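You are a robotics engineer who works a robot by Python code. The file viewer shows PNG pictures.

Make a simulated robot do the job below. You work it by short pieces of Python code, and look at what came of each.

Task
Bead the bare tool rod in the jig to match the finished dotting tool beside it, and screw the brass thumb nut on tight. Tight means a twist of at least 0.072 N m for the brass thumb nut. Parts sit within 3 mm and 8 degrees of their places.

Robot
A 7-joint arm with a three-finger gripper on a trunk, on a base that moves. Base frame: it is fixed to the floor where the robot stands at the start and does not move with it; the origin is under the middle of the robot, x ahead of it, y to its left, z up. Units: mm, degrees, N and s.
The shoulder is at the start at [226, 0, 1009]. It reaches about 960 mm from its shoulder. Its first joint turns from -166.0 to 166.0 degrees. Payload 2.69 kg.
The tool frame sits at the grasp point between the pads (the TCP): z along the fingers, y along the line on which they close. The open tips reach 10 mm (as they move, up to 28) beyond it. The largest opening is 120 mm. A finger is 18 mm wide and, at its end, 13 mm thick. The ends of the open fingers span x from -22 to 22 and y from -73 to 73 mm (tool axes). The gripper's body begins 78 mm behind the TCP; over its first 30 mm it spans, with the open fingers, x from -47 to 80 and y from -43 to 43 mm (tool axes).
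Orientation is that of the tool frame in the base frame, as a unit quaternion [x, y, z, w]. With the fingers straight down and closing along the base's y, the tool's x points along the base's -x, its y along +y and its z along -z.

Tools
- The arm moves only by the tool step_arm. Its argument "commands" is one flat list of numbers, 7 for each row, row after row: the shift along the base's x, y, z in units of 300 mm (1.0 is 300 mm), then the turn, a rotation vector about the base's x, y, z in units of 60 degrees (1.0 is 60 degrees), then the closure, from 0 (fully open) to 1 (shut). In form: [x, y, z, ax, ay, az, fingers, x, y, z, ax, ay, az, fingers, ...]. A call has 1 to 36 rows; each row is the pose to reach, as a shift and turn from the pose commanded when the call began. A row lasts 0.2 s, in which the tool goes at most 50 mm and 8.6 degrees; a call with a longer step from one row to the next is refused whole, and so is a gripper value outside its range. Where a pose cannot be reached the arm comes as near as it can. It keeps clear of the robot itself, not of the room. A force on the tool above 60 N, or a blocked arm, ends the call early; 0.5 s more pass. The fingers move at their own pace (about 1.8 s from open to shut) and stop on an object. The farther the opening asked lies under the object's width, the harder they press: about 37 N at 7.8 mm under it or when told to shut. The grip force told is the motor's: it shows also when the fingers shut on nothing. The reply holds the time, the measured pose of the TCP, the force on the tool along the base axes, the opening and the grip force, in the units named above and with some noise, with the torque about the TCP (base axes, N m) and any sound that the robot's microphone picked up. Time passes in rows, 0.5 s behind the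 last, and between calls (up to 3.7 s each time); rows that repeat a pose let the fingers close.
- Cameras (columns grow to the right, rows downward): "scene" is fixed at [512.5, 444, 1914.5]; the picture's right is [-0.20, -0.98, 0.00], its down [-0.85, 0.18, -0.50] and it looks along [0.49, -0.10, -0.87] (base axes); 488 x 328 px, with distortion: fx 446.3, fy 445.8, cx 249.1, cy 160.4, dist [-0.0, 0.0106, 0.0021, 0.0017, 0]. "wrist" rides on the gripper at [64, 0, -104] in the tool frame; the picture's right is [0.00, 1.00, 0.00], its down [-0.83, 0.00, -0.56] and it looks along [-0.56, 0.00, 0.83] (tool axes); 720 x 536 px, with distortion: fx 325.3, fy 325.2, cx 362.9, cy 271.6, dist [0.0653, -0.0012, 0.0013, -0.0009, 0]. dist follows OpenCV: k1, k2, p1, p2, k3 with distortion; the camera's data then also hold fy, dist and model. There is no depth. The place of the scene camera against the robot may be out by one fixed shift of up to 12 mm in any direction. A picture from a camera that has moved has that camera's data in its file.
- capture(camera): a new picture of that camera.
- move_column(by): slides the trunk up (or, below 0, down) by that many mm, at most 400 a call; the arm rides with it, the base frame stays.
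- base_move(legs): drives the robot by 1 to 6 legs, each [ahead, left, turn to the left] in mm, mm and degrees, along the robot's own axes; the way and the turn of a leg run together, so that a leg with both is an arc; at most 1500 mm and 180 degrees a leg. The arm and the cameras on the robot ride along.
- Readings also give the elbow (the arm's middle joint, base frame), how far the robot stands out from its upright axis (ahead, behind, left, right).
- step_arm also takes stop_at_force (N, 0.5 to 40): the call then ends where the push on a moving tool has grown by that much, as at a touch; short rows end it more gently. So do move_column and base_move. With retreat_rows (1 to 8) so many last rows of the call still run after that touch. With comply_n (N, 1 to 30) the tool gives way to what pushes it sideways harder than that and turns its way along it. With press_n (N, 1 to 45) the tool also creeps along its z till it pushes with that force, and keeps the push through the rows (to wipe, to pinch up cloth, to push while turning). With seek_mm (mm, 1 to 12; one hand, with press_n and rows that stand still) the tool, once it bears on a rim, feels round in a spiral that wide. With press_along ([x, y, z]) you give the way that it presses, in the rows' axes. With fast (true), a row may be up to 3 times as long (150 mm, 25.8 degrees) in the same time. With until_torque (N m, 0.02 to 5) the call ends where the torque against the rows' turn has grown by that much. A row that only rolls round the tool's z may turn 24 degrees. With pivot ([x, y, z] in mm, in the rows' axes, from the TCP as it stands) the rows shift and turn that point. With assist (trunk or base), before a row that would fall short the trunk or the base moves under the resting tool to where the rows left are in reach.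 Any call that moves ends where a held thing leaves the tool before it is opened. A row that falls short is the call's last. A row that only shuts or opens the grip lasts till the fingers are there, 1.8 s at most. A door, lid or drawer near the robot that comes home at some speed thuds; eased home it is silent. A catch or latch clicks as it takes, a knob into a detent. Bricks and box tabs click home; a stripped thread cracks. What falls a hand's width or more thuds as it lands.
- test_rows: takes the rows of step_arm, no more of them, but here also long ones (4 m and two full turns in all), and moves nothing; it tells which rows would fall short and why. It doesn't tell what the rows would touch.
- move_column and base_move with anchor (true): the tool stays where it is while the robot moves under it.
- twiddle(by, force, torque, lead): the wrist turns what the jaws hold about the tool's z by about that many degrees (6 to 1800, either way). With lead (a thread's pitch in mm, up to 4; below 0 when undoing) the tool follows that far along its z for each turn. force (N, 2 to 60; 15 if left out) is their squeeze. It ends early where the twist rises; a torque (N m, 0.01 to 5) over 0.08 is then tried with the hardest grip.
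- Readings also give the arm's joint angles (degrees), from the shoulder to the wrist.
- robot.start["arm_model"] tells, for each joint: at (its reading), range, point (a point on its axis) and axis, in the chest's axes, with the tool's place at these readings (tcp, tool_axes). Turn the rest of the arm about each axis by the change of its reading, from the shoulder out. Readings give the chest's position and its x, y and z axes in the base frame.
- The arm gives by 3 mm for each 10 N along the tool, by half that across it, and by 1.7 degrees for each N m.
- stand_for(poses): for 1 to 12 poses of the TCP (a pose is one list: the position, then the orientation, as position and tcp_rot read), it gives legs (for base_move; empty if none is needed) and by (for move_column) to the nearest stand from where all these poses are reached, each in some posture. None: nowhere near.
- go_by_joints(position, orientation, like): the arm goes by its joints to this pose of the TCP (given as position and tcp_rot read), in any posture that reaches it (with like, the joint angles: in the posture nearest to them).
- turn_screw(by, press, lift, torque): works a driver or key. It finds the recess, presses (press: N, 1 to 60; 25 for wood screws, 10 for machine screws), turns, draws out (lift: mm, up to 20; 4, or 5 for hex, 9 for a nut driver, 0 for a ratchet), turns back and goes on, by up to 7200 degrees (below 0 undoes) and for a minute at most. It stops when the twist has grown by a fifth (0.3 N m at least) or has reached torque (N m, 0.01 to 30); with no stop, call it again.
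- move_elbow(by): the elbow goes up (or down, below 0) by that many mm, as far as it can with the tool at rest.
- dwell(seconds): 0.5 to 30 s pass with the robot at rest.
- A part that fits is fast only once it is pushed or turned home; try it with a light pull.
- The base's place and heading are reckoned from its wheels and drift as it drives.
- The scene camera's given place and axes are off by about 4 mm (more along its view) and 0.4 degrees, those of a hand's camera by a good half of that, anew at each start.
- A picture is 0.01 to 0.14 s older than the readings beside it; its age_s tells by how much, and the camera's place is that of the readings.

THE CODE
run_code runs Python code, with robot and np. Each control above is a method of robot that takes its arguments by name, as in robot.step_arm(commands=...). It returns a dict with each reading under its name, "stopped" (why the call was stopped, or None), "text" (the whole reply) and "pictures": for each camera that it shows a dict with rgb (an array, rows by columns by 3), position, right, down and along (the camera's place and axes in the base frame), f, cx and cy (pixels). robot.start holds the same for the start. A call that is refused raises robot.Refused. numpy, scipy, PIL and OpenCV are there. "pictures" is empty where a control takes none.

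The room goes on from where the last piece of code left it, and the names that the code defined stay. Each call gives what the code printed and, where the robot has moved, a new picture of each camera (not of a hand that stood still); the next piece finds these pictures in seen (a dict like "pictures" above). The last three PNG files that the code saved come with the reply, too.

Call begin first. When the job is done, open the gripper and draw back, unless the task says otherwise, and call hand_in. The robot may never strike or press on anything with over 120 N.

Request:
begin()

```text
The code runs in /workdir/runs/start0.
clock: 0.0
position: [437.3, -374.6, 1016.9]
tcp_rot: [0.0, 1.0, -0.001, 0.0]
force: [0.3, 0.0, 0.3]
moment: [0.03, 0.0, 0.0]
finger_gap: 119.8
gripper_force: 0.1
joint angles: [8.0, 100.4, 60.6, 105.0, 70.8, 114.8, 60.0]
elbow: [570.4, -78.6, 1095.3]
trunk travel left (down, up): [-586.0, 27.0]
robot x, y, heading: [0.6, 0.8, 0.1]
stands out: [636.0, 306.0, 306.0, 457.0]
chest position: [125.7, -0.5, 1008.1]
chest axes: [[1.0, 0.0, 0.0], [0.0, 1.0, 0.0], [0.0, 0.0, 1.0]]
at 0 s; pictures: scene, wrist
```

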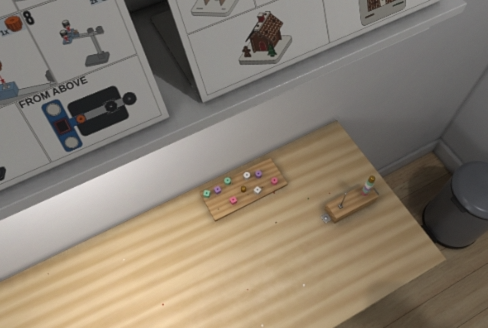

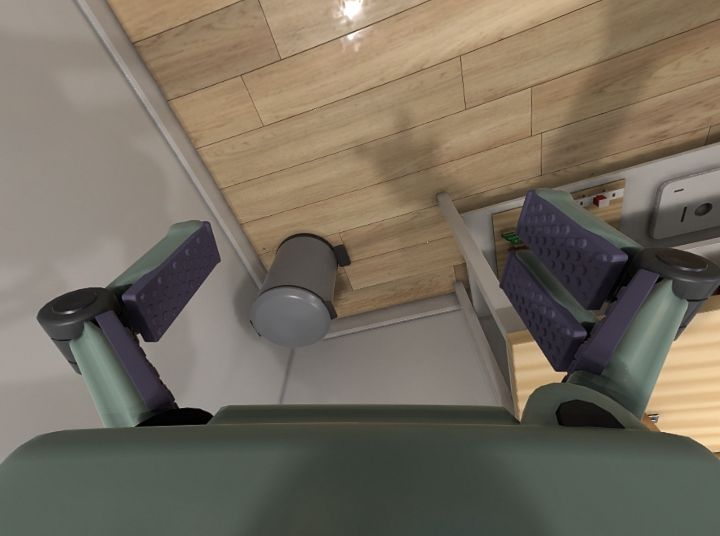

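```python
import pprint
s=robot.start
for k,v in s.items():
    if k!='pictures': print(k, v)
for c,p in s['pictures'].items():
    print(c,{k:(v if k!='rgb' else v.shape) for k,v in p.items()})
from PIL import Image
im=Image.fromarray(s['pictures']['scene']['rgb'])
im.crop((180,130,420,260)).resize((1440,780),Image.LANCZOS).save('a.png')
im.resize((1464,984),Image.LANCZOS).save('b.png')
```

```text
stopped None
text clock: 0.0
position: [437.3, -374.6, 1016.9]
tcp_rot: [0.0, 1.0, -0.001, 0.0]
force: [0.3, 0.0, 0.3]
moment: [0.03, 0.0, 0.0]
finger_gap: 119.8
gripper_force: 0.1
joint angles: [8.0, 100.4, 60.6, 105.0, 70.8, 114.8, 60.0]
elbow: [570.4, -78.6, 1095.3]
trunk travel left (down, up): [-586.0, 27.0]
robot x, y, heading: [0.6, 0.8, 0.1]
stands out: [636.0, 306.0, 306.0, 457.0]
chest position: [125.7, -0.5, 1008.1]
chest axes: [[1.0, 0.0, 0.0], [0.0, 1.0, 0.0], [0.0, 0.0, 1.0]]
clock 0.0
position [437.3, -374.6, 1016.9]
tcp_rot [0.0, 1.0, -0.001, 0.0]
force [0.3, 0.0, 0.3]
moment [0.03, 0.0, 0.0]
finger_gap 119.8
gripper_force 0.1
joint angles [8.0, 100.4, 60.6, 105.0, 70.8, 114.8, 60.0]
elbow [570.4, -78.6, 1095.3]
trunk travel left (down, up) [-586.0, 27.0]
robot x, y, heading [0.6, 0.8, 0.1]
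stands out [636.0, 306.0, 306.0, 457.0]
chest position [125.7, -0.5, 1008.1]
chest axes [[1.0, 0.0, 0.0], [0.0, 1.0, 0.0], [0.0, 0.0, 1.0]]
arm_model {'at': [8.05, 100.4, 60.62, 104.96, 70.78, 114.77, 60.01], 'range': [[-164.0, 164.0], [-66.0, 124.0], [-147.0, 147.0], [2.0, 147.0], [-164.0, 164.0], [-115.0, 115.0], [-172.0, 172.0]], 'point': [[100.0, 0.0, 100.0], [100.0, 0.0, 0.0], [205.2, -14.9, 19.5], [443.2, -79.6, 82.0], [422.2, -182.6, 140.9], [311.0, -375.0, 243.6], [311.0, -375.0, 173.6]], 'axis': [[0.0, 0.0, -1.0], [-0.14, -0.9901, 0.0], [0.9739, -0.1377, 0.1806], [0.0871, -0.5077, -0.8571], [-0.454, -0.7861, 0.4195], [0.866, -0.5001, 0.0001], [-0.0002, -0.0006, -1.0]], 'slides': [False, False, False, False, False, False, False], 'tcp': [311.0, -375.1, 8.2], 'tool_axes': [[-1.0, 0.0003, 0.0002], [0.0003, 1.0, -0.0006], [-0.0002, -0.0006, -1.0]]}
scene {'position': array([ 512.5,  444. , 1914.5]), 'right': array([-0.2028, -0.9792,  0.    ]), 'down': array([-0.8489,  0.1758, -0.4984]), 'along': array([ 0.4881, -0.1011, -0.8669]), 'f': 446.3, 'cx': 249.1, 'cy': 160.4, 'fy': 445.8, 'dist': array([-0.    ,  0.0106,  0.0021,  0.0017,  0.    ]), 'model': 'radial', 'age_s': 0.02, 'rgb': (328, 488, 3)}
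wrist {'position': array([ 374. , -375.5, 1120.6]), 'right': array([-0.0043,  1.    , -0.001 ]), 'down': array([0.8307, 0.0041, 0.5567]), 'along': array([ 0.5567,  0.0015, -0.8307]), 'f': 325.3, 'cx': 362.9, 'cy': 271.6, 'fy': 325.2, 'dist': array([ 0.0653, -0.0012,  0.0013, -0.0009,  0.    ]), 'model': 'radial', 'age_s': 0.029, 'rgb': (536, 720, 3)}
at 0 s; pictures: a.png, b.png
```

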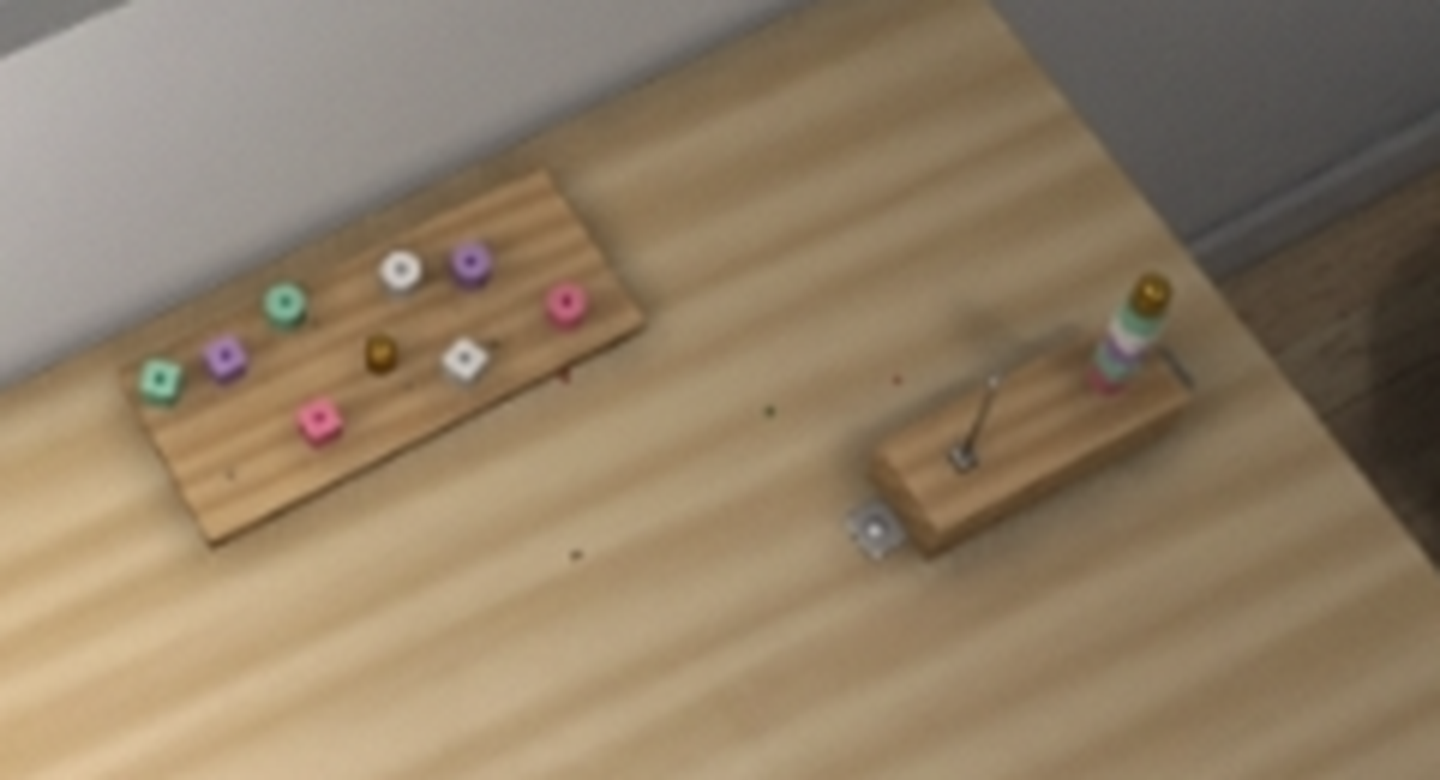

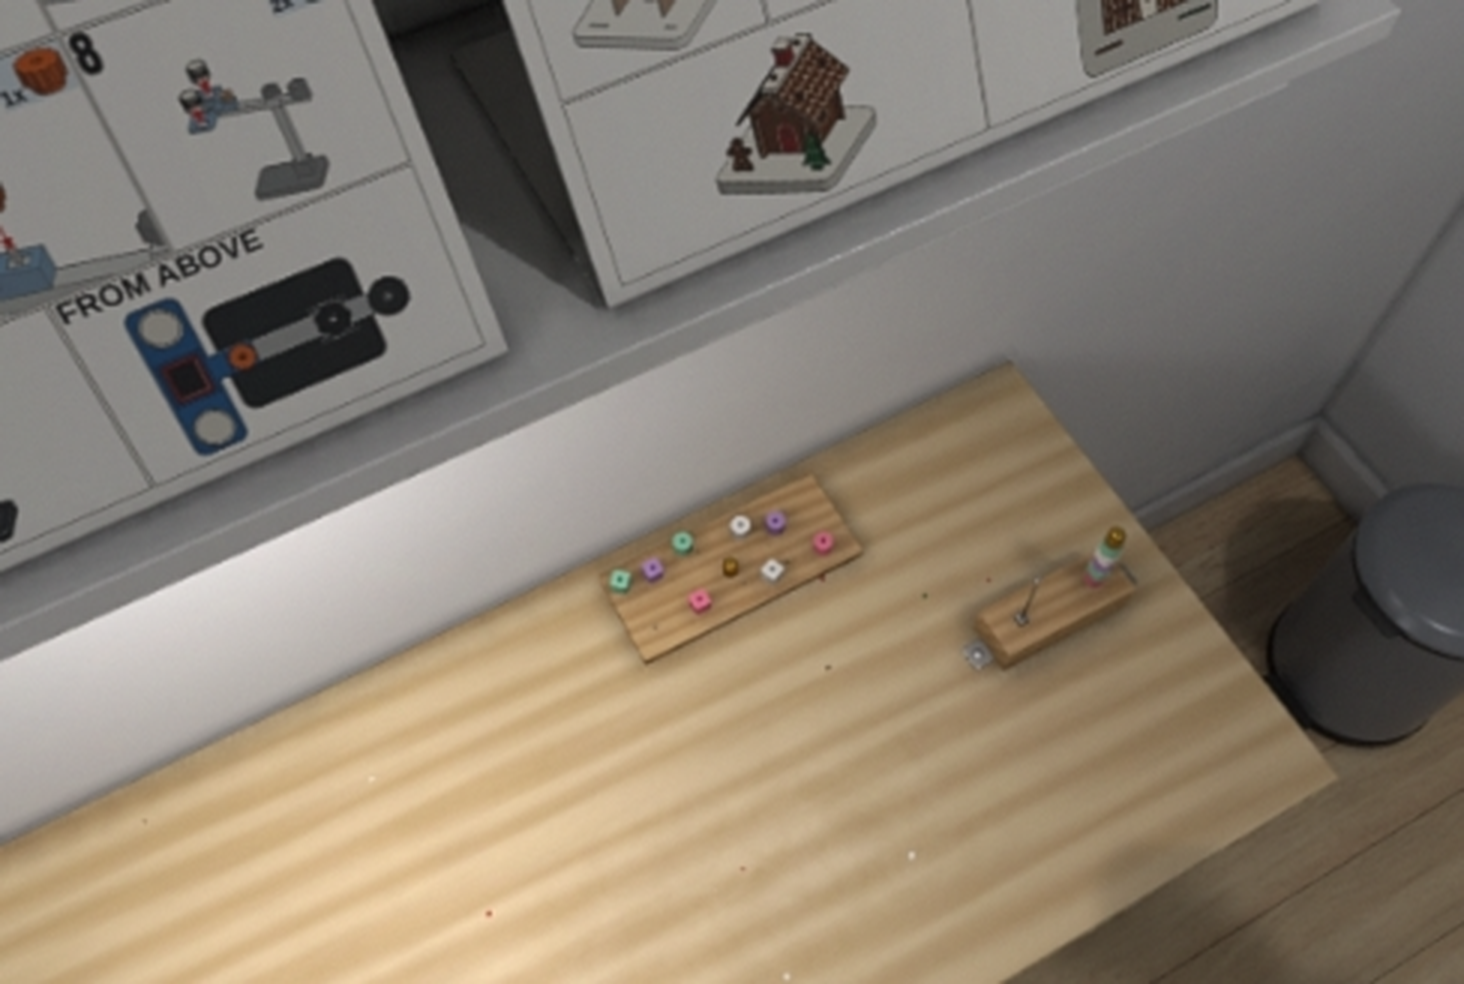

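```python
import cv2
from scipy.spatial.transform import Rotation as Rot
def ray(p,u,v):
    K=np.array([[p['f'],0,p['cx']],[0,p.get('fy',p['f']),p['cy']],[0,0,1]])
    x=cv2.undistortPoints(np.array([[[u,v]]],float),K,np.array(p['dist'],float))[0,0]
    d=x[0]*np.array(p['right'])+x[1]*np.array(p['down'])+np.array(p['along'])
    return np.array(p['position'],float),d/np.linalg.norm(d)
def onz(p,u,v,z):
    o,d=ray(p,u,v); return o+d*(z-o[2])/d[2]
def proj(p,X):
    X=np.atleast_2d(np.array(X,float))-p['position']
    c=np.stack([X@p['right'],X@p['down'],X@p['along']],1)
    K=np.array([[p['f'],0,p['cx']],[0,p.get('fy',p['f']),p['cy']],[0,0,1]])
    return cv2.projectPoints(c,np.zeros(3),np.zeros(3),K,np.array(p['dist'],float))[0][:,0]
def tri(rs):
    A=np.zeros((3,3));b=np.zeros(3)
    for o,d in rs:
        M=np.eye(3)-np.outer(d,d);A+=M;b+=M@o
    X=np.linalg.solve(A,b)
    return X,[float(np.linalg.norm(np.cross(X-o,d))) for o,d in rs]
S0=s['pictures']['scene'];W0=s['pictures']['wrist']
X,e=tri([ray(S0,445.5,259),ray(W0,511,337)]);print(X,e)
zt=X[2]
for n,(u,v) in dict(c1=(445.5,259),c2=(337,120.5),wall=(0,281),front=(334,327),tray1=(215.5,220),tray2=(287,183.5),tray3=(271,158),tray4=(200,192),rod=(340.3,206),fin=(364,194)).items():
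    print(n,onz(S0,u,v,zt).round())
Image.fromarray(W0['rgb']).resize((1440,1072),Image.LANCZOS).save('a.png')
```

```text
[ 760.97835622 -140.61249495  741.81134607] [7.921673717864973, 7.921673717864941]
c1 [ 768. -146.  742.]
c2 [1260.    3.  742.]
wall [ 949. 1021.  742.]
front [661. 198. 742.]
tray1 [1002.  439.  742.]
tray2 [1073.  214.  742.]
tray3 [1168.  240.  742.]
tray4 [1098.  469.  742.]
rod [973.  82. 742.]
fin [995.   4. 742.]
at 0 s; pictures: a.png
```

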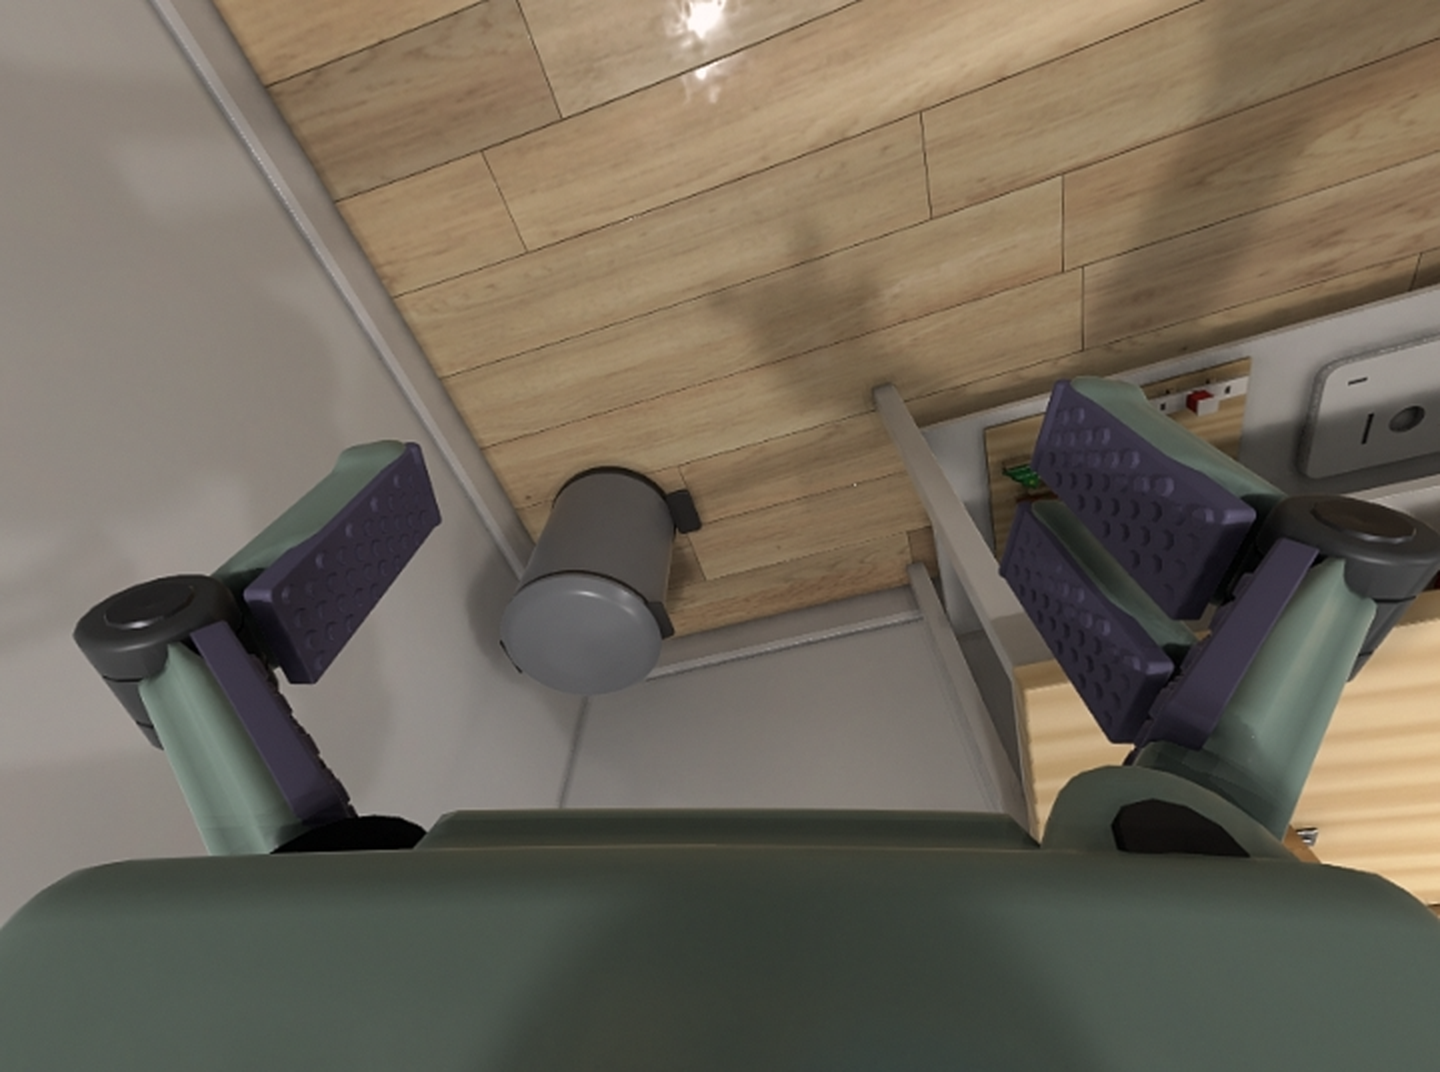

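```python
import time
last=robot.start
def pose(r=None):
    r=r or last
    return np.array(r['position'],float),Rot.from_quat(r['tcp_rot'])
def Rdown(yaw=0,tilt=0):
    # tool down; yaw about base z ; tilt>0: fingers lean ahead
    return Rot.from_euler('z',yaw,degrees=True)*Rot.from_euler('y',-tilt,degrees=True)*Rot.from_quat([0,1,0,0])
grip=0.0
def brief(r):
    print({k:r.get(k) for k in ['clock','position','tcp_rot','force','moment','finger_gap','gripper_force','stopped']})
def mkrows(dp,drot,g,step=40,astep=7.5,hold=0):
    dp=np.array(dp,float);rv=np.degrees(drot.as_rotvec()) if drot is not None else np.zeros(3)
    n=int(max(1,np.ceil(np.linalg.norm(dp)/step),np.ceil(np.linalg.norm(rv)/astep)))
    rows=[list(dp*(i/n)/300)+list(rv*(i/n)/60)+[g] for i in range(1,n+1)]
    return rows+[rows[-1]]*hold
def flat(rows): return [float(x) for r in rows for x in r]
def rel(dp,drot=None,g=None,step=40,astep=7.5,hold=0,quiet=False,**kw):
    global last,grip
    if g is not None: grip=g
    rows=mkrows(dp,drot,grip,step,astep,hold)
    last=robot.step_arm(commands=flat(rows),**kw)
    if not quiet: brief(last)
    return last
def goto(p,R=None,**kw):
    p0,R0=pose()
    return rel(np.array(p,float)-p0,None if R is None else R*R0.inv(),**kw)
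def test(p,R):
    p0,R0=pose()
    return robot.test_rows(commands=flat(mkrows(np.array(p,float)-p0,R*R0.inv(),grip)))['text']
print(test([620,20,1100],Rdown(17,35)))
```

```text
every row is in reach
at 0 s; pictures: scene, wrist
```

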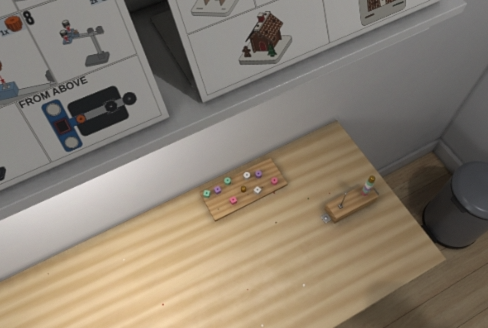

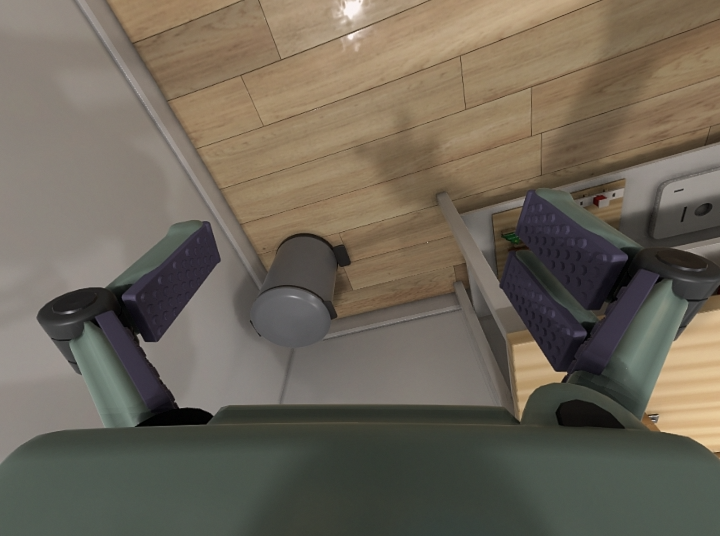

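```python
r=goto([700,20,1080],Rdown(17,55));print(r['text'])
```

```text
{'clock': 2.9, 'position': [700.2, 20.7, 1079.0], 'tcp_rot': [-0.132, 0.878, 0.068, 0.455], 'force': [0.4, -0.1, 0.4], 'moment': [0.01, 0.01, -0.01], 'finger_gap': 119.8, 'gripper_force': 0.0, 'stopped': None}
clock: 2.9
position: [700.2, 20.7, 1079.0]
tcp_rot: [-0.132, 0.878, 0.068, 0.455]
force: [0.4, -0.1, 0.4]
moment: [0.01, 0.01, -0.01]
finger_gap: 119.8
gripper_force: 0.0
joint angles: [-64.6, 106.2, 58.3, 132.0, 111.8, 98.2, 97.5]
elbow: [401.0, 294.2, 1126.8]
joints allow a turn about the tool's z of: [70.0, -270.0]
trunk travel left (down, up): [-586.0, 27.0]
robot x, y, heading: [0.6, 0.8, 0.1]
stands out: [734.0, 306.0, 357.0, 306.0]
chest position: [125.7, -0.7, 1008.5]
chest axes: [[1.0, -0.0001, 0.0], [0.0001, 1.0, 0.0002], [0.0, -0.0002, 1.0]]
at 3 s; pictures: scene, wrist
```

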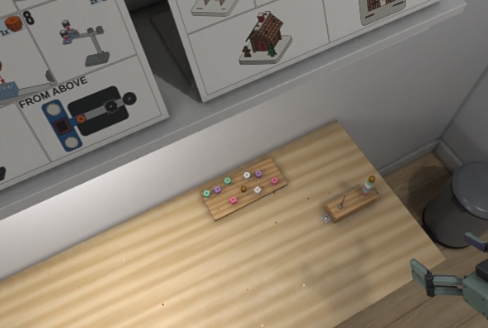

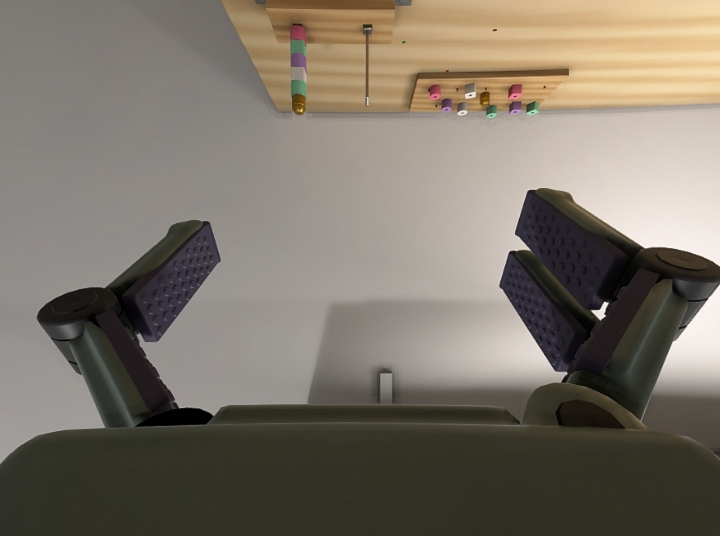

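```python
W1=seen['wrist'];S1=seen['scene']
print({k:v for k,v in W1.items() if k!='rgb'})
def crop(p,box,k,name,flip=False):
    im=Image.fromarray(p['rgb'] if isinstance(p,dict) else p).crop(box)
    im=im.resize((int(im.width*k),int(im.height*k)),Image.BICUBIC)
    if flip: im=im.rotate(180)
    im.save(name)
crop(W1,(250,0,590,130),4,'a.png')
nrm=np.array([np.cos(np.radians(17)),np.sin(np.radians(17)),0]);lat=np.array([-nrm[1],nrm[0],0])
for n,a,b in [('rodtop',(345.5,193.5),(367,104)),('rodbase',(340.3,206),(367.5,28)),('nuttop',(372,178.5),(299,112)),('nut',(243.4,188.7),(485,102)),('greencube',(206.6,193.3),(533,112))]:
    X,e=tri([ray(S1,*a),ray(W1,*b)]);print(n,X.round(1),np.round(e,1),X@nrm,X@lat)
o,d=ray(W1,386,372);t=(1205-o@nrm)/(d@nrm);print('bracket bottom',o+t*d)
for z in (1300,1350,1400,1450):
    X=onz(S1,230,114,z);print(z,X,X@nrm)
```

```text
{'position': array([ 584.4,  -14.5, 1086.8]), 'right': array([-0.2966,  0.955 , -0.0047]), 'down': array([0.0224, 0.0119, 0.9997]), 'along': array([ 0.9547,  0.2964, -0.0249]), 'f': 325.3, 'cx': 362.9, 'cy': 271.6, 'fy': 325.2, 'dist': array([ 0.0653, -0.0012,  0.0013, -0.0009,  0.    ]), 'model': 'radial', 'age_s': 0.028}
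rodtop [948.4 102.2 880.8] [0.5 0.5] 936.8831601117298 -179.56799276941115
rodbase [949.7 101.1 795.4] [2.5 2.5] 937.7434349076688 -180.99538708767955
nuttop [971.1  25.9 891.5] [0.8 0.8] 936.2908743884459 -259.1520669219712
nut [1060.3  348.1  783. ] [2.6 2.6] 1115.7166717965542 22.88241822860154
greencube [1065.9  452.3  783.5] [3.5 3.5] 1151.5809616985866 120.88169162881965
bracket bottom [1191.92965512  222.83962839 1268.35702902]
1300 [ 953.75722551  385.59377272 1300.        ] 1024.8192794479305
1350 [ 917.85346428  390.34611018 1350.        ] 991.8737908295433
1400 [ 881.94970305  395.09844763 1400.        ] 958.9283022111559
1450 [ 846.04594182  399.85078508 1450.        ] 925.9828135927687
at 3 s; pictures: a.png
```

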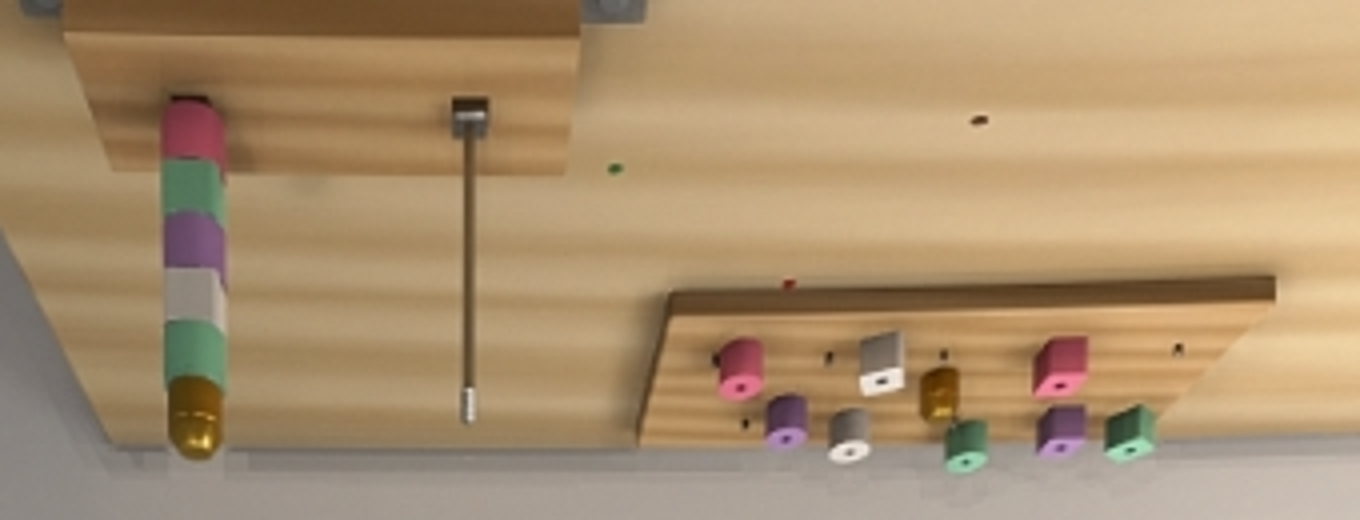

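```python
goto([640,0,1060],Rdown(0,10))
last=robot.base_move(legs=[[0,0,17],[290,-90,0]]);print(last['text'])
```

```text
{'clock': 4.8, 'position': [638.6, -0.3, 1062.5], 'tcp_rot': [0.0, 0.996, 0.001, 0.089], 'force': [0.7, 0.5, 0.8], 'moment': [0.01, 0.03, -0.02], 'finger_gap': 119.8, 'gripper_force': 0.0, 'stopped': None}
clock: 8.1
position: [921.8, 179.4, 1062.0]
tcp_rot: [-0.146, 0.985, 0.014, 0.089]
force: [-0.4, 0.4, -0.6]
moment: [-0.03, 0.05, -0.01]
finger_gap: 119.8
gripper_force: 0.0
joint angles: [-60.5, 109.5, 57.2, 110.6, 67.6, 106.1, 121.0]
elbow: [629.6, 379.7, 1146.9]
trunk travel left (down, up): [-586.0, 28.0]
robot x, y, heading: [308.7, -7.8, 16.8]
stands out: [669.0, 306.0, 341.0, 306.0]
chest position: [431.4, 31.7, 1007.8]
chest axes: [[0.9572, 0.2894, -0.0001], [-0.2894, 0.9572, 0.0], [0.0001, 0.0, 1.0]]
at 8 s; pictures: scene, wrist
```

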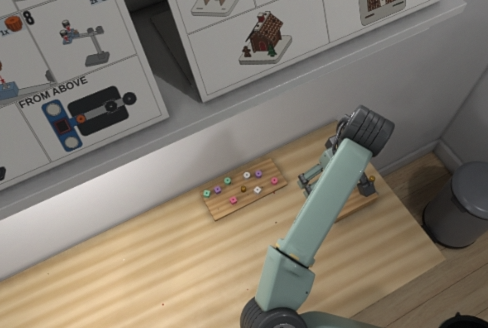

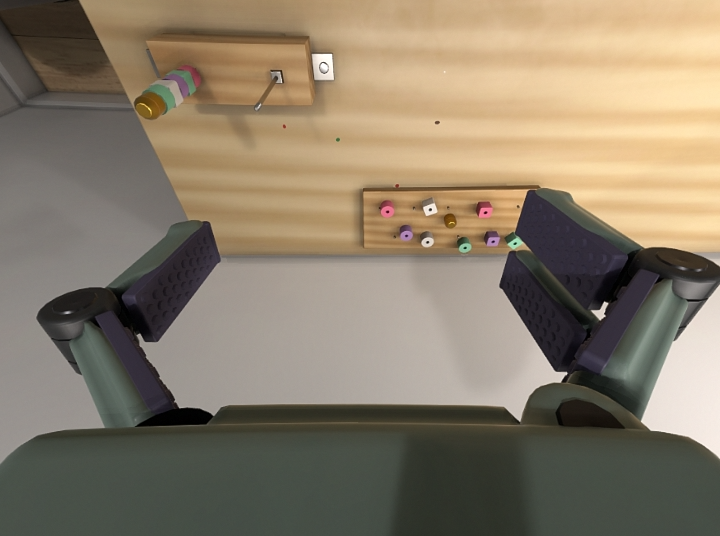

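```python
def B(n,l,z): return nrm*n+lat*l+np.array([0,0,z])
def toB(X): X=np.array(X);return np.array([X@nrm,X@lat,X[2]])
views=[]
def snap(tag=None):
    p=robot.capture(camera='wrist')['pictures']['wrist']; views.append(p); return p
views.append(seen['wrist'])
print(test(B(865,-235,900),Rdown(17,25)))
goto(B(850,-235,980),Rdown(17,25))
goto(B(865,-235,900),Rdown(17,25),hold=2);print(last['text'])
p=snap();crop(p,(220,100,520,400),3.5,'a.png',True)
```

```text
every row is in reach
{'clock': 9.5, 'position': [880.4, 22.3, 980.7], 'tcp_rot': [-0.144, 0.965, 0.035, 0.215], 'force': [0.0, -0.6, -0.1], 'moment': [-0.02, -0.02, 0.05], 'finger_gap': 119.8, 'gripper_force': 0.0, 'stopped': None}
{'clock': 10.6, 'position': [895.0, 32.4, 898.9], 'tcp_rot': [-0.144, 0.966, 0.031, 0.214], 'force': [-0.1, 0.2, 0.3], 'moment': [-0.02, -0.01, 0.0], 'finger_gap': 119.8, 'gripper_force': 0.0, 'stopped': None}
clock: 10.6
position: [895.0, 32.4, 898.9]
tcp_rot: [-0.144, 0.966, 0.031, 0.214]
force: [-0.1, 0.2, 0.3]
mean force: [0.63, 0.02, -1.33]
moment: [-0.02, -0.01, 0.0]
finger_gap: 119.8
gripper_force: 0.0
joint angles: [-47.5, 109.1, 74.2, 142.4, 90.8, 87.2, 81.6]
elbow: [704.8, 348.2, 1132.8]
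joints allow a turn about the tool's z of: [90.0, -250.0]
trunk travel left (down, up): [-586.0, 28.0]
robot x, y, heading: [311.3, -7.5, 16.9]
stands out: [594.0, 306.0, 306.0, 306.0]
chest position: [431.8, 31.7, 1007.8]
chest axes: [[0.9572, 0.2895, 0.0001], [-0.2895, 0.9572, 0.0], [-0.0001, 0.0, 1.0]]
at 11 s; pictures: scene, wrist, a.png
```

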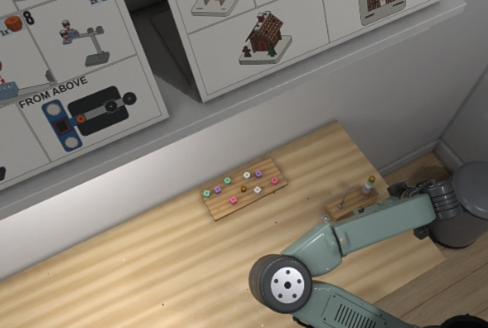

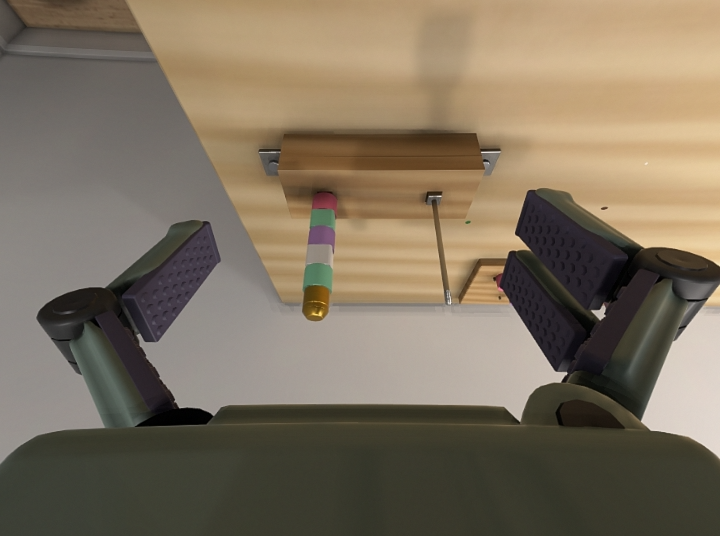

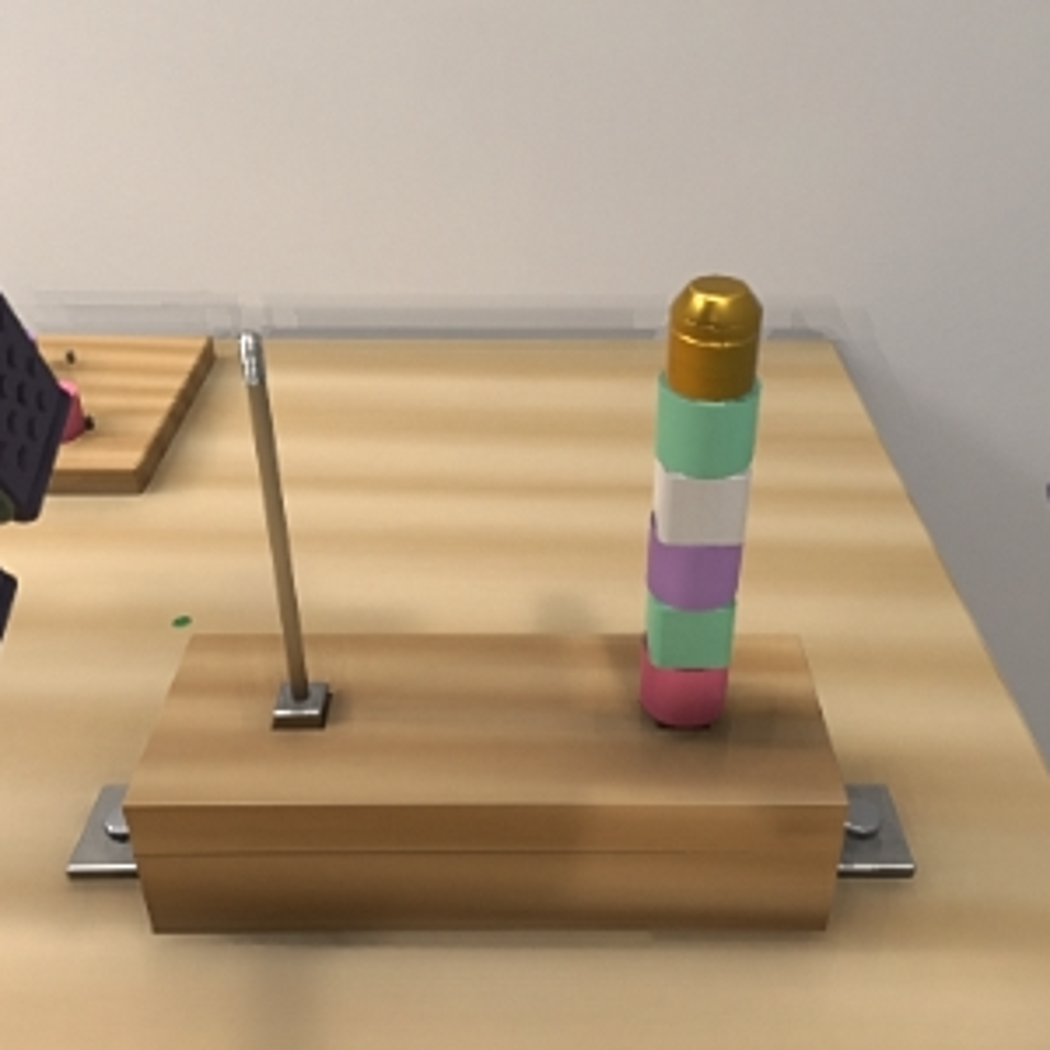

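```python
for i in range(5):
    r=robot.dwell(seconds=0.5);print(r['position'],r['tcp_rot'],r['robot x, y, heading'],r['chest position'],r.get('mean force'),r['force'])
last=r
print(r.keys())
for i in range(3):
    c=robot.capture(camera='wrist');p=c['pictures']['wrist'];print(p['position'],p['along'],p['right'],c.get('position'))
print(c.keys())
```

```text
[895.0, 32.5, 899.0] [-0.144, 0.966, 0.031, 0.214] [311.4, -7.5, 16.9] [431.9, 31.7, 1007.7] [-0.18, -0.04, 0.07] [-0.3, 0.3, -0.1]
[895.0, 32.5, 899.1] [-0.144, 0.966, 0.031, 0.214] [311.4, -7.5, 16.9] [431.9, 31.7, 1007.7] [-0.03, 0.24, -0.28] [-0.3, 0.7, 0.2]
[895.0, 32.5, 899.1] [-0.144, 0.966, 0.031, 0.214] [311.4, -7.5, 16.9] [431.9, 31.7, 1007.7] [0.69, -0.24, -0.06] [-0.9, -0.6, 0.3]
[895.0, 32.5, 899.1] [-0.144, 0.966, 0.031, 0.214] [311.4, -7.5, 16.9] [431.9, 31.7, 1007.7] [0.25, 0.15, 0.04] [-0.6, -0.2, -0.7]
[895.0, 32.5, 899.1] [-0.144, 0.966, 0.031, 0.214] [311.4, -7.5, 16.9] [431.9, 31.7, 1007.7] [0.09, 0.39, 0.06] [-0.6, 0.6, 0.2]
dict_keys(['stopped', 'text', 'clock', 'position', 'tcp_rot', 'force', 'mean force', 'moment', 'finger_gap', 'gripper_force', 'joint angles', 'elbow', 'trunk travel left (down, up)', 'robot x, y, heading', 'stands out', 'chest position', 'chest axes', 'pictures'])
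[7.989e+02 7.000e-01 9.670e+02] [ 0.8165  0.2498 -0.5206] [-0.2949  0.9555 -0.0039] None
[7.989e+02 7.000e-01 9.670e+02] [ 0.8165  0.2498 -0.5206] [-0.2949  0.9555 -0.0039] None
[7.989e+02 7.000e-01 9.670e+02] [ 0.8165  0.2498 -0.5206] [-0.2949  0.9555 -0.0039] None
dict_keys(['stopped', 'text', 'taken', 'pictures'])
at 13 s; pictures: scene, wrist
```

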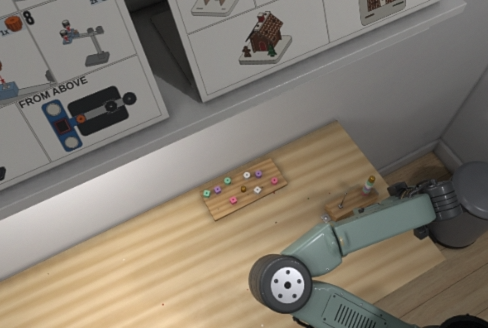

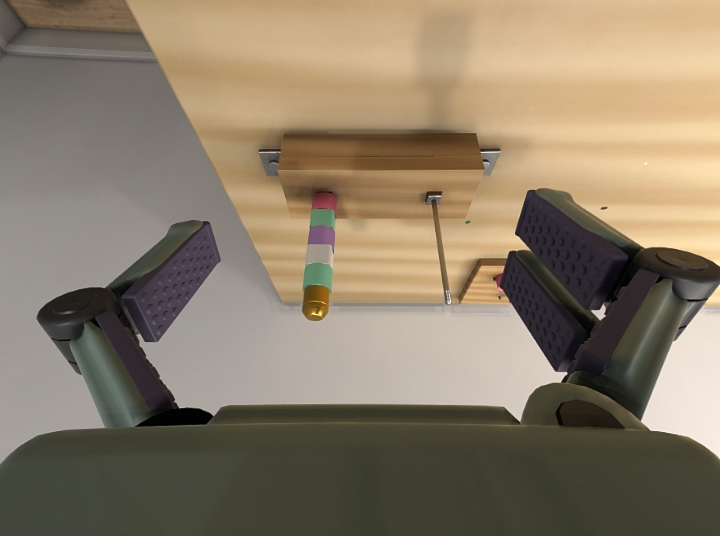

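```python
def fine(p,R=None,tol=0.4,n=3,**kw):
    global last
    kw.setdefault('hold',2)
    goto(p,R,quiet=True,**kw)
    for i in range(n):
        if last['stopped']: print('STOP',last['stopped']);break
        p0,R0=pose()
        ea=0 if R is None else np.degrees((R*R0.inv()).magnitude())
        if np.linalg.norm(p0-p)<tol and ea<0.25: break
        goto(p,R,quiet=True,hold=2)
    print('at',toB(last['position']).round(1),'q',last['tcp_rot'],'F',last['force'],'gap',last['finger_gap'],'j',last['joint angles'],'elb',toB(last['elbow']).round())
def snap():
    p=robot.capture(camera='wrist')['pictures']['wrist']; p['tcp']=np.array(last['position']);p['q']=np.array(last['tcp_rot']); views.append(p); return p
views=[]
snap()
fine(B(865,-200,960),Rdown(17,15));snap()
fine(B(937,-170,950),Rdown(17,0));snap()
fine(B(1060,20,950),Rdown(17,10));snap()
fine(B(1060,20,860),Rdown(17,10));snap()
def sheet(ps,name,cols=2,k=1):
    ims=[p['rgb'] if isinstance(p,dict) else p for p in ps]
    while len(ims)%cols: ims.append(np.zeros_like(ims[0]))
    a=np.vstack([np.hstack(ims[i:i+cols]) for i in range(0,len(ims),cols)])
    Image.fromarray(a).resize((int(a.shape[1]*k),int(a.shape[0]*k)),Image.BICUBIC).save(name)
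sheet(views[1:],'a.png')
crop(views[-1],(180,150,560,400),4,'b.png')
```

```text
at [ 864.4 -200.9  959.8] q [-0.15, 0.98, 0.021, 0.13] F [0.4, 0.5, 0.0] gap 119.8 j [-52.8, 108.3, 63.8, 133.3, 73.9, 94.4, 94.4] elb [ 749.  157. 1138.]
at [ 936.7 -169.4  951.5] q [-0.149, 0.989, 0.0, -0.002] F [-0.1, -0.4, 0.2] gap 119.8 j [-49.1, 104.1, 71.9, 112.5, 69.5, 100.7, 112.2] elb [ 772.  144. 1106.]
at [1059.8   20.9  951. ] q [-0.149, 0.985, 0.01, 0.087] F [-0.1, 0.5, 0.0] gap 119.8 j [-62.1, 102.0, 75.3, 94.6, 82.1, 95.0, 145.0] elb [ 715.  197. 1092.]
at [1060.1   19.5  861.1] q [-0.151, 0.985, 0.011, 0.083] F [0.6, 0.0, -0.3] gap 119.8 j [-63.3, 95.7, 82.6, 99.5, 88.8, 88.7, 142.8] elb [ 717.  207. 1047.]
at 27 s; pictures: scene, wrist, a.png, b.png
```

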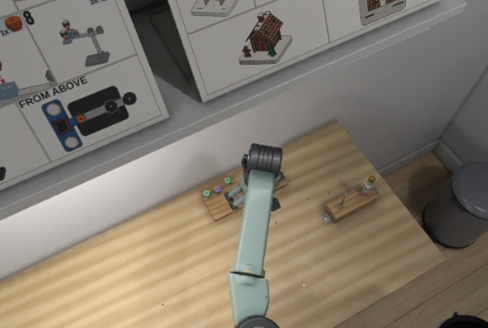

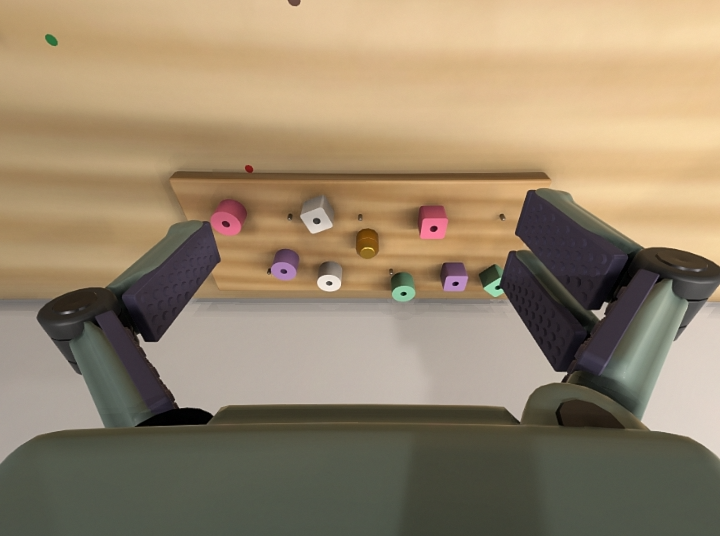

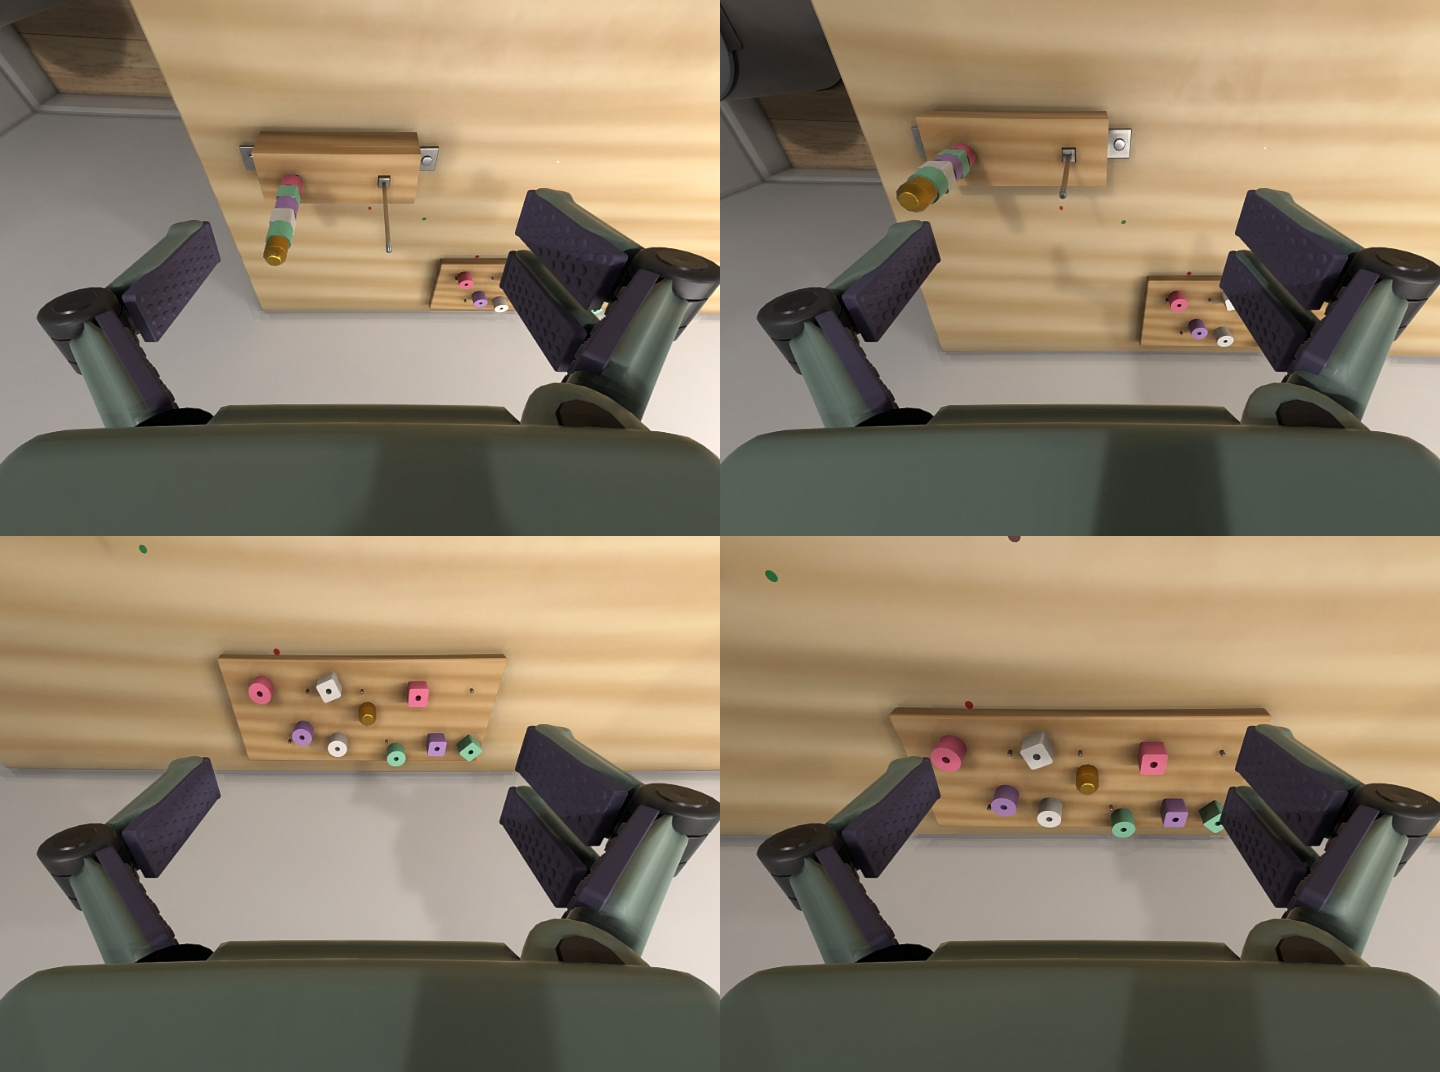

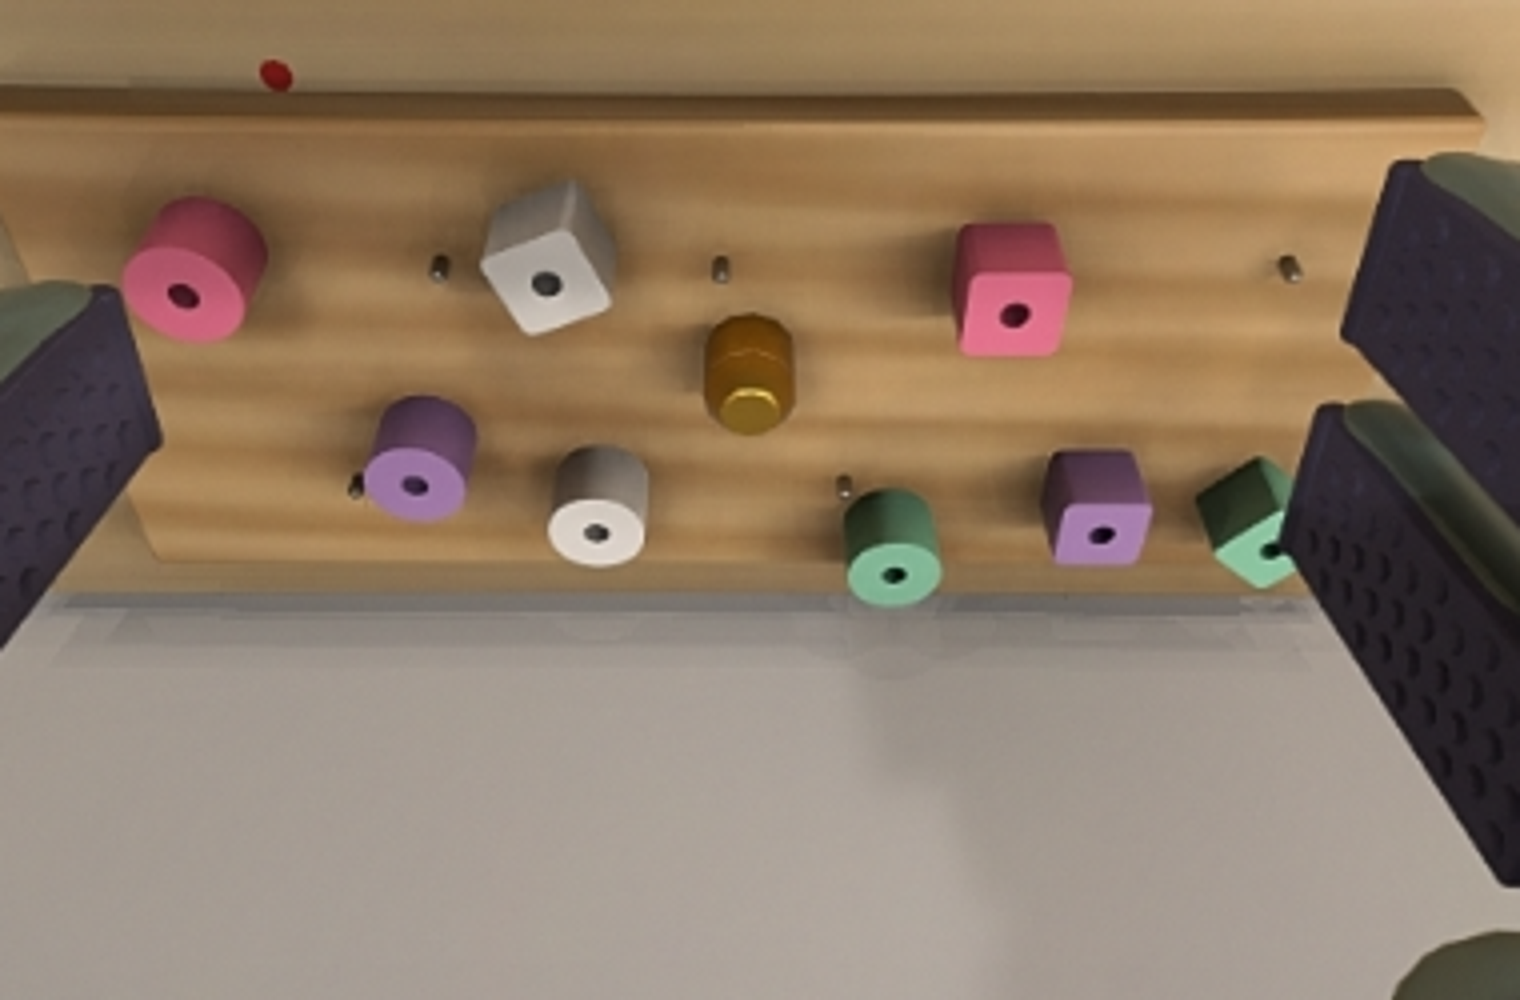

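```python
fine(B(1090,20,850),Rdown(17,0),n=0);snap()
fine(B(1085,-10,860),Rdown(62,0),n=0);snap()
fine(B(1095,-10,870),Rdown(107,0),n=0);snap()
fine(B(1070,70,850),Rdown(40,10),n=0);snap()
fine(B(1080,-30,850),Rdown(0,10),n=0);snap()
fine(B(1050,20,830),Rdown(17,30),n=0);snap()
sheet(views[5:],'a.png')
```

```text
at [1088.7   21.3  849.2] q [-0.144, 0.99, 0.0, -0.001] F [-0.2, 0.1, -0.1] gap 119.8 j [-53.8, 96.1, 85.6, 83.4, 84.4, 95.0, 150.1] elb [ 761.  173. 1049.]
at [1085.2  -10.4  859.9] q [-0.516, 0.857, 0.003, 0.001] F [-0.8, 0.5, 0.1] gap 119.8 j [-52.0, 98.5, 86.4, 85.5, 82.0, 94.4, 100.7] elb [ 769.  162. 1063.]
at [1095.7  -10.3  869.9] q [0.804, -0.594, -0.001, -0.002] F [0.4, 0.9, -0.5] gap 119.8 j [-50.4, 100.8, 87.9, 82.5, 79.7, 93.4, 57.1] elb [ 776.  151. 1078.]
at [1069.7   69.9  850.8] q [-0.338, 0.937, 0.028, 0.079] F [-0.5, -1.0, 0.1] gap 119.8 j [-64.5, 98.4, 87.0, 95.0, 89.1, 86.5, 126.2] elb [ 707.  210. 1063.]
at [1078.9  -30.8  850.4] q [-0.002, 0.996, 0.001, 0.087] F [0.5, 0.4, -0.8] gap 119.8 j [-57.4, 96.7, 85.2, 97.0, 86.8, 84.9, 156.4] elb [ 745.  186. 1056.]
at [1049.5   21.2  829.8] q [-0.143, 0.954, 0.039, 0.259] F [0.6, 0.0, 0.3] gap 119.8 j [-75.6, 91.0, 86.8, 118.9, 109.2, 70.7, 133.2] elb [ 644.  243. 1018.]
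at 37 s; pictures: scene, wrist, a.png
```

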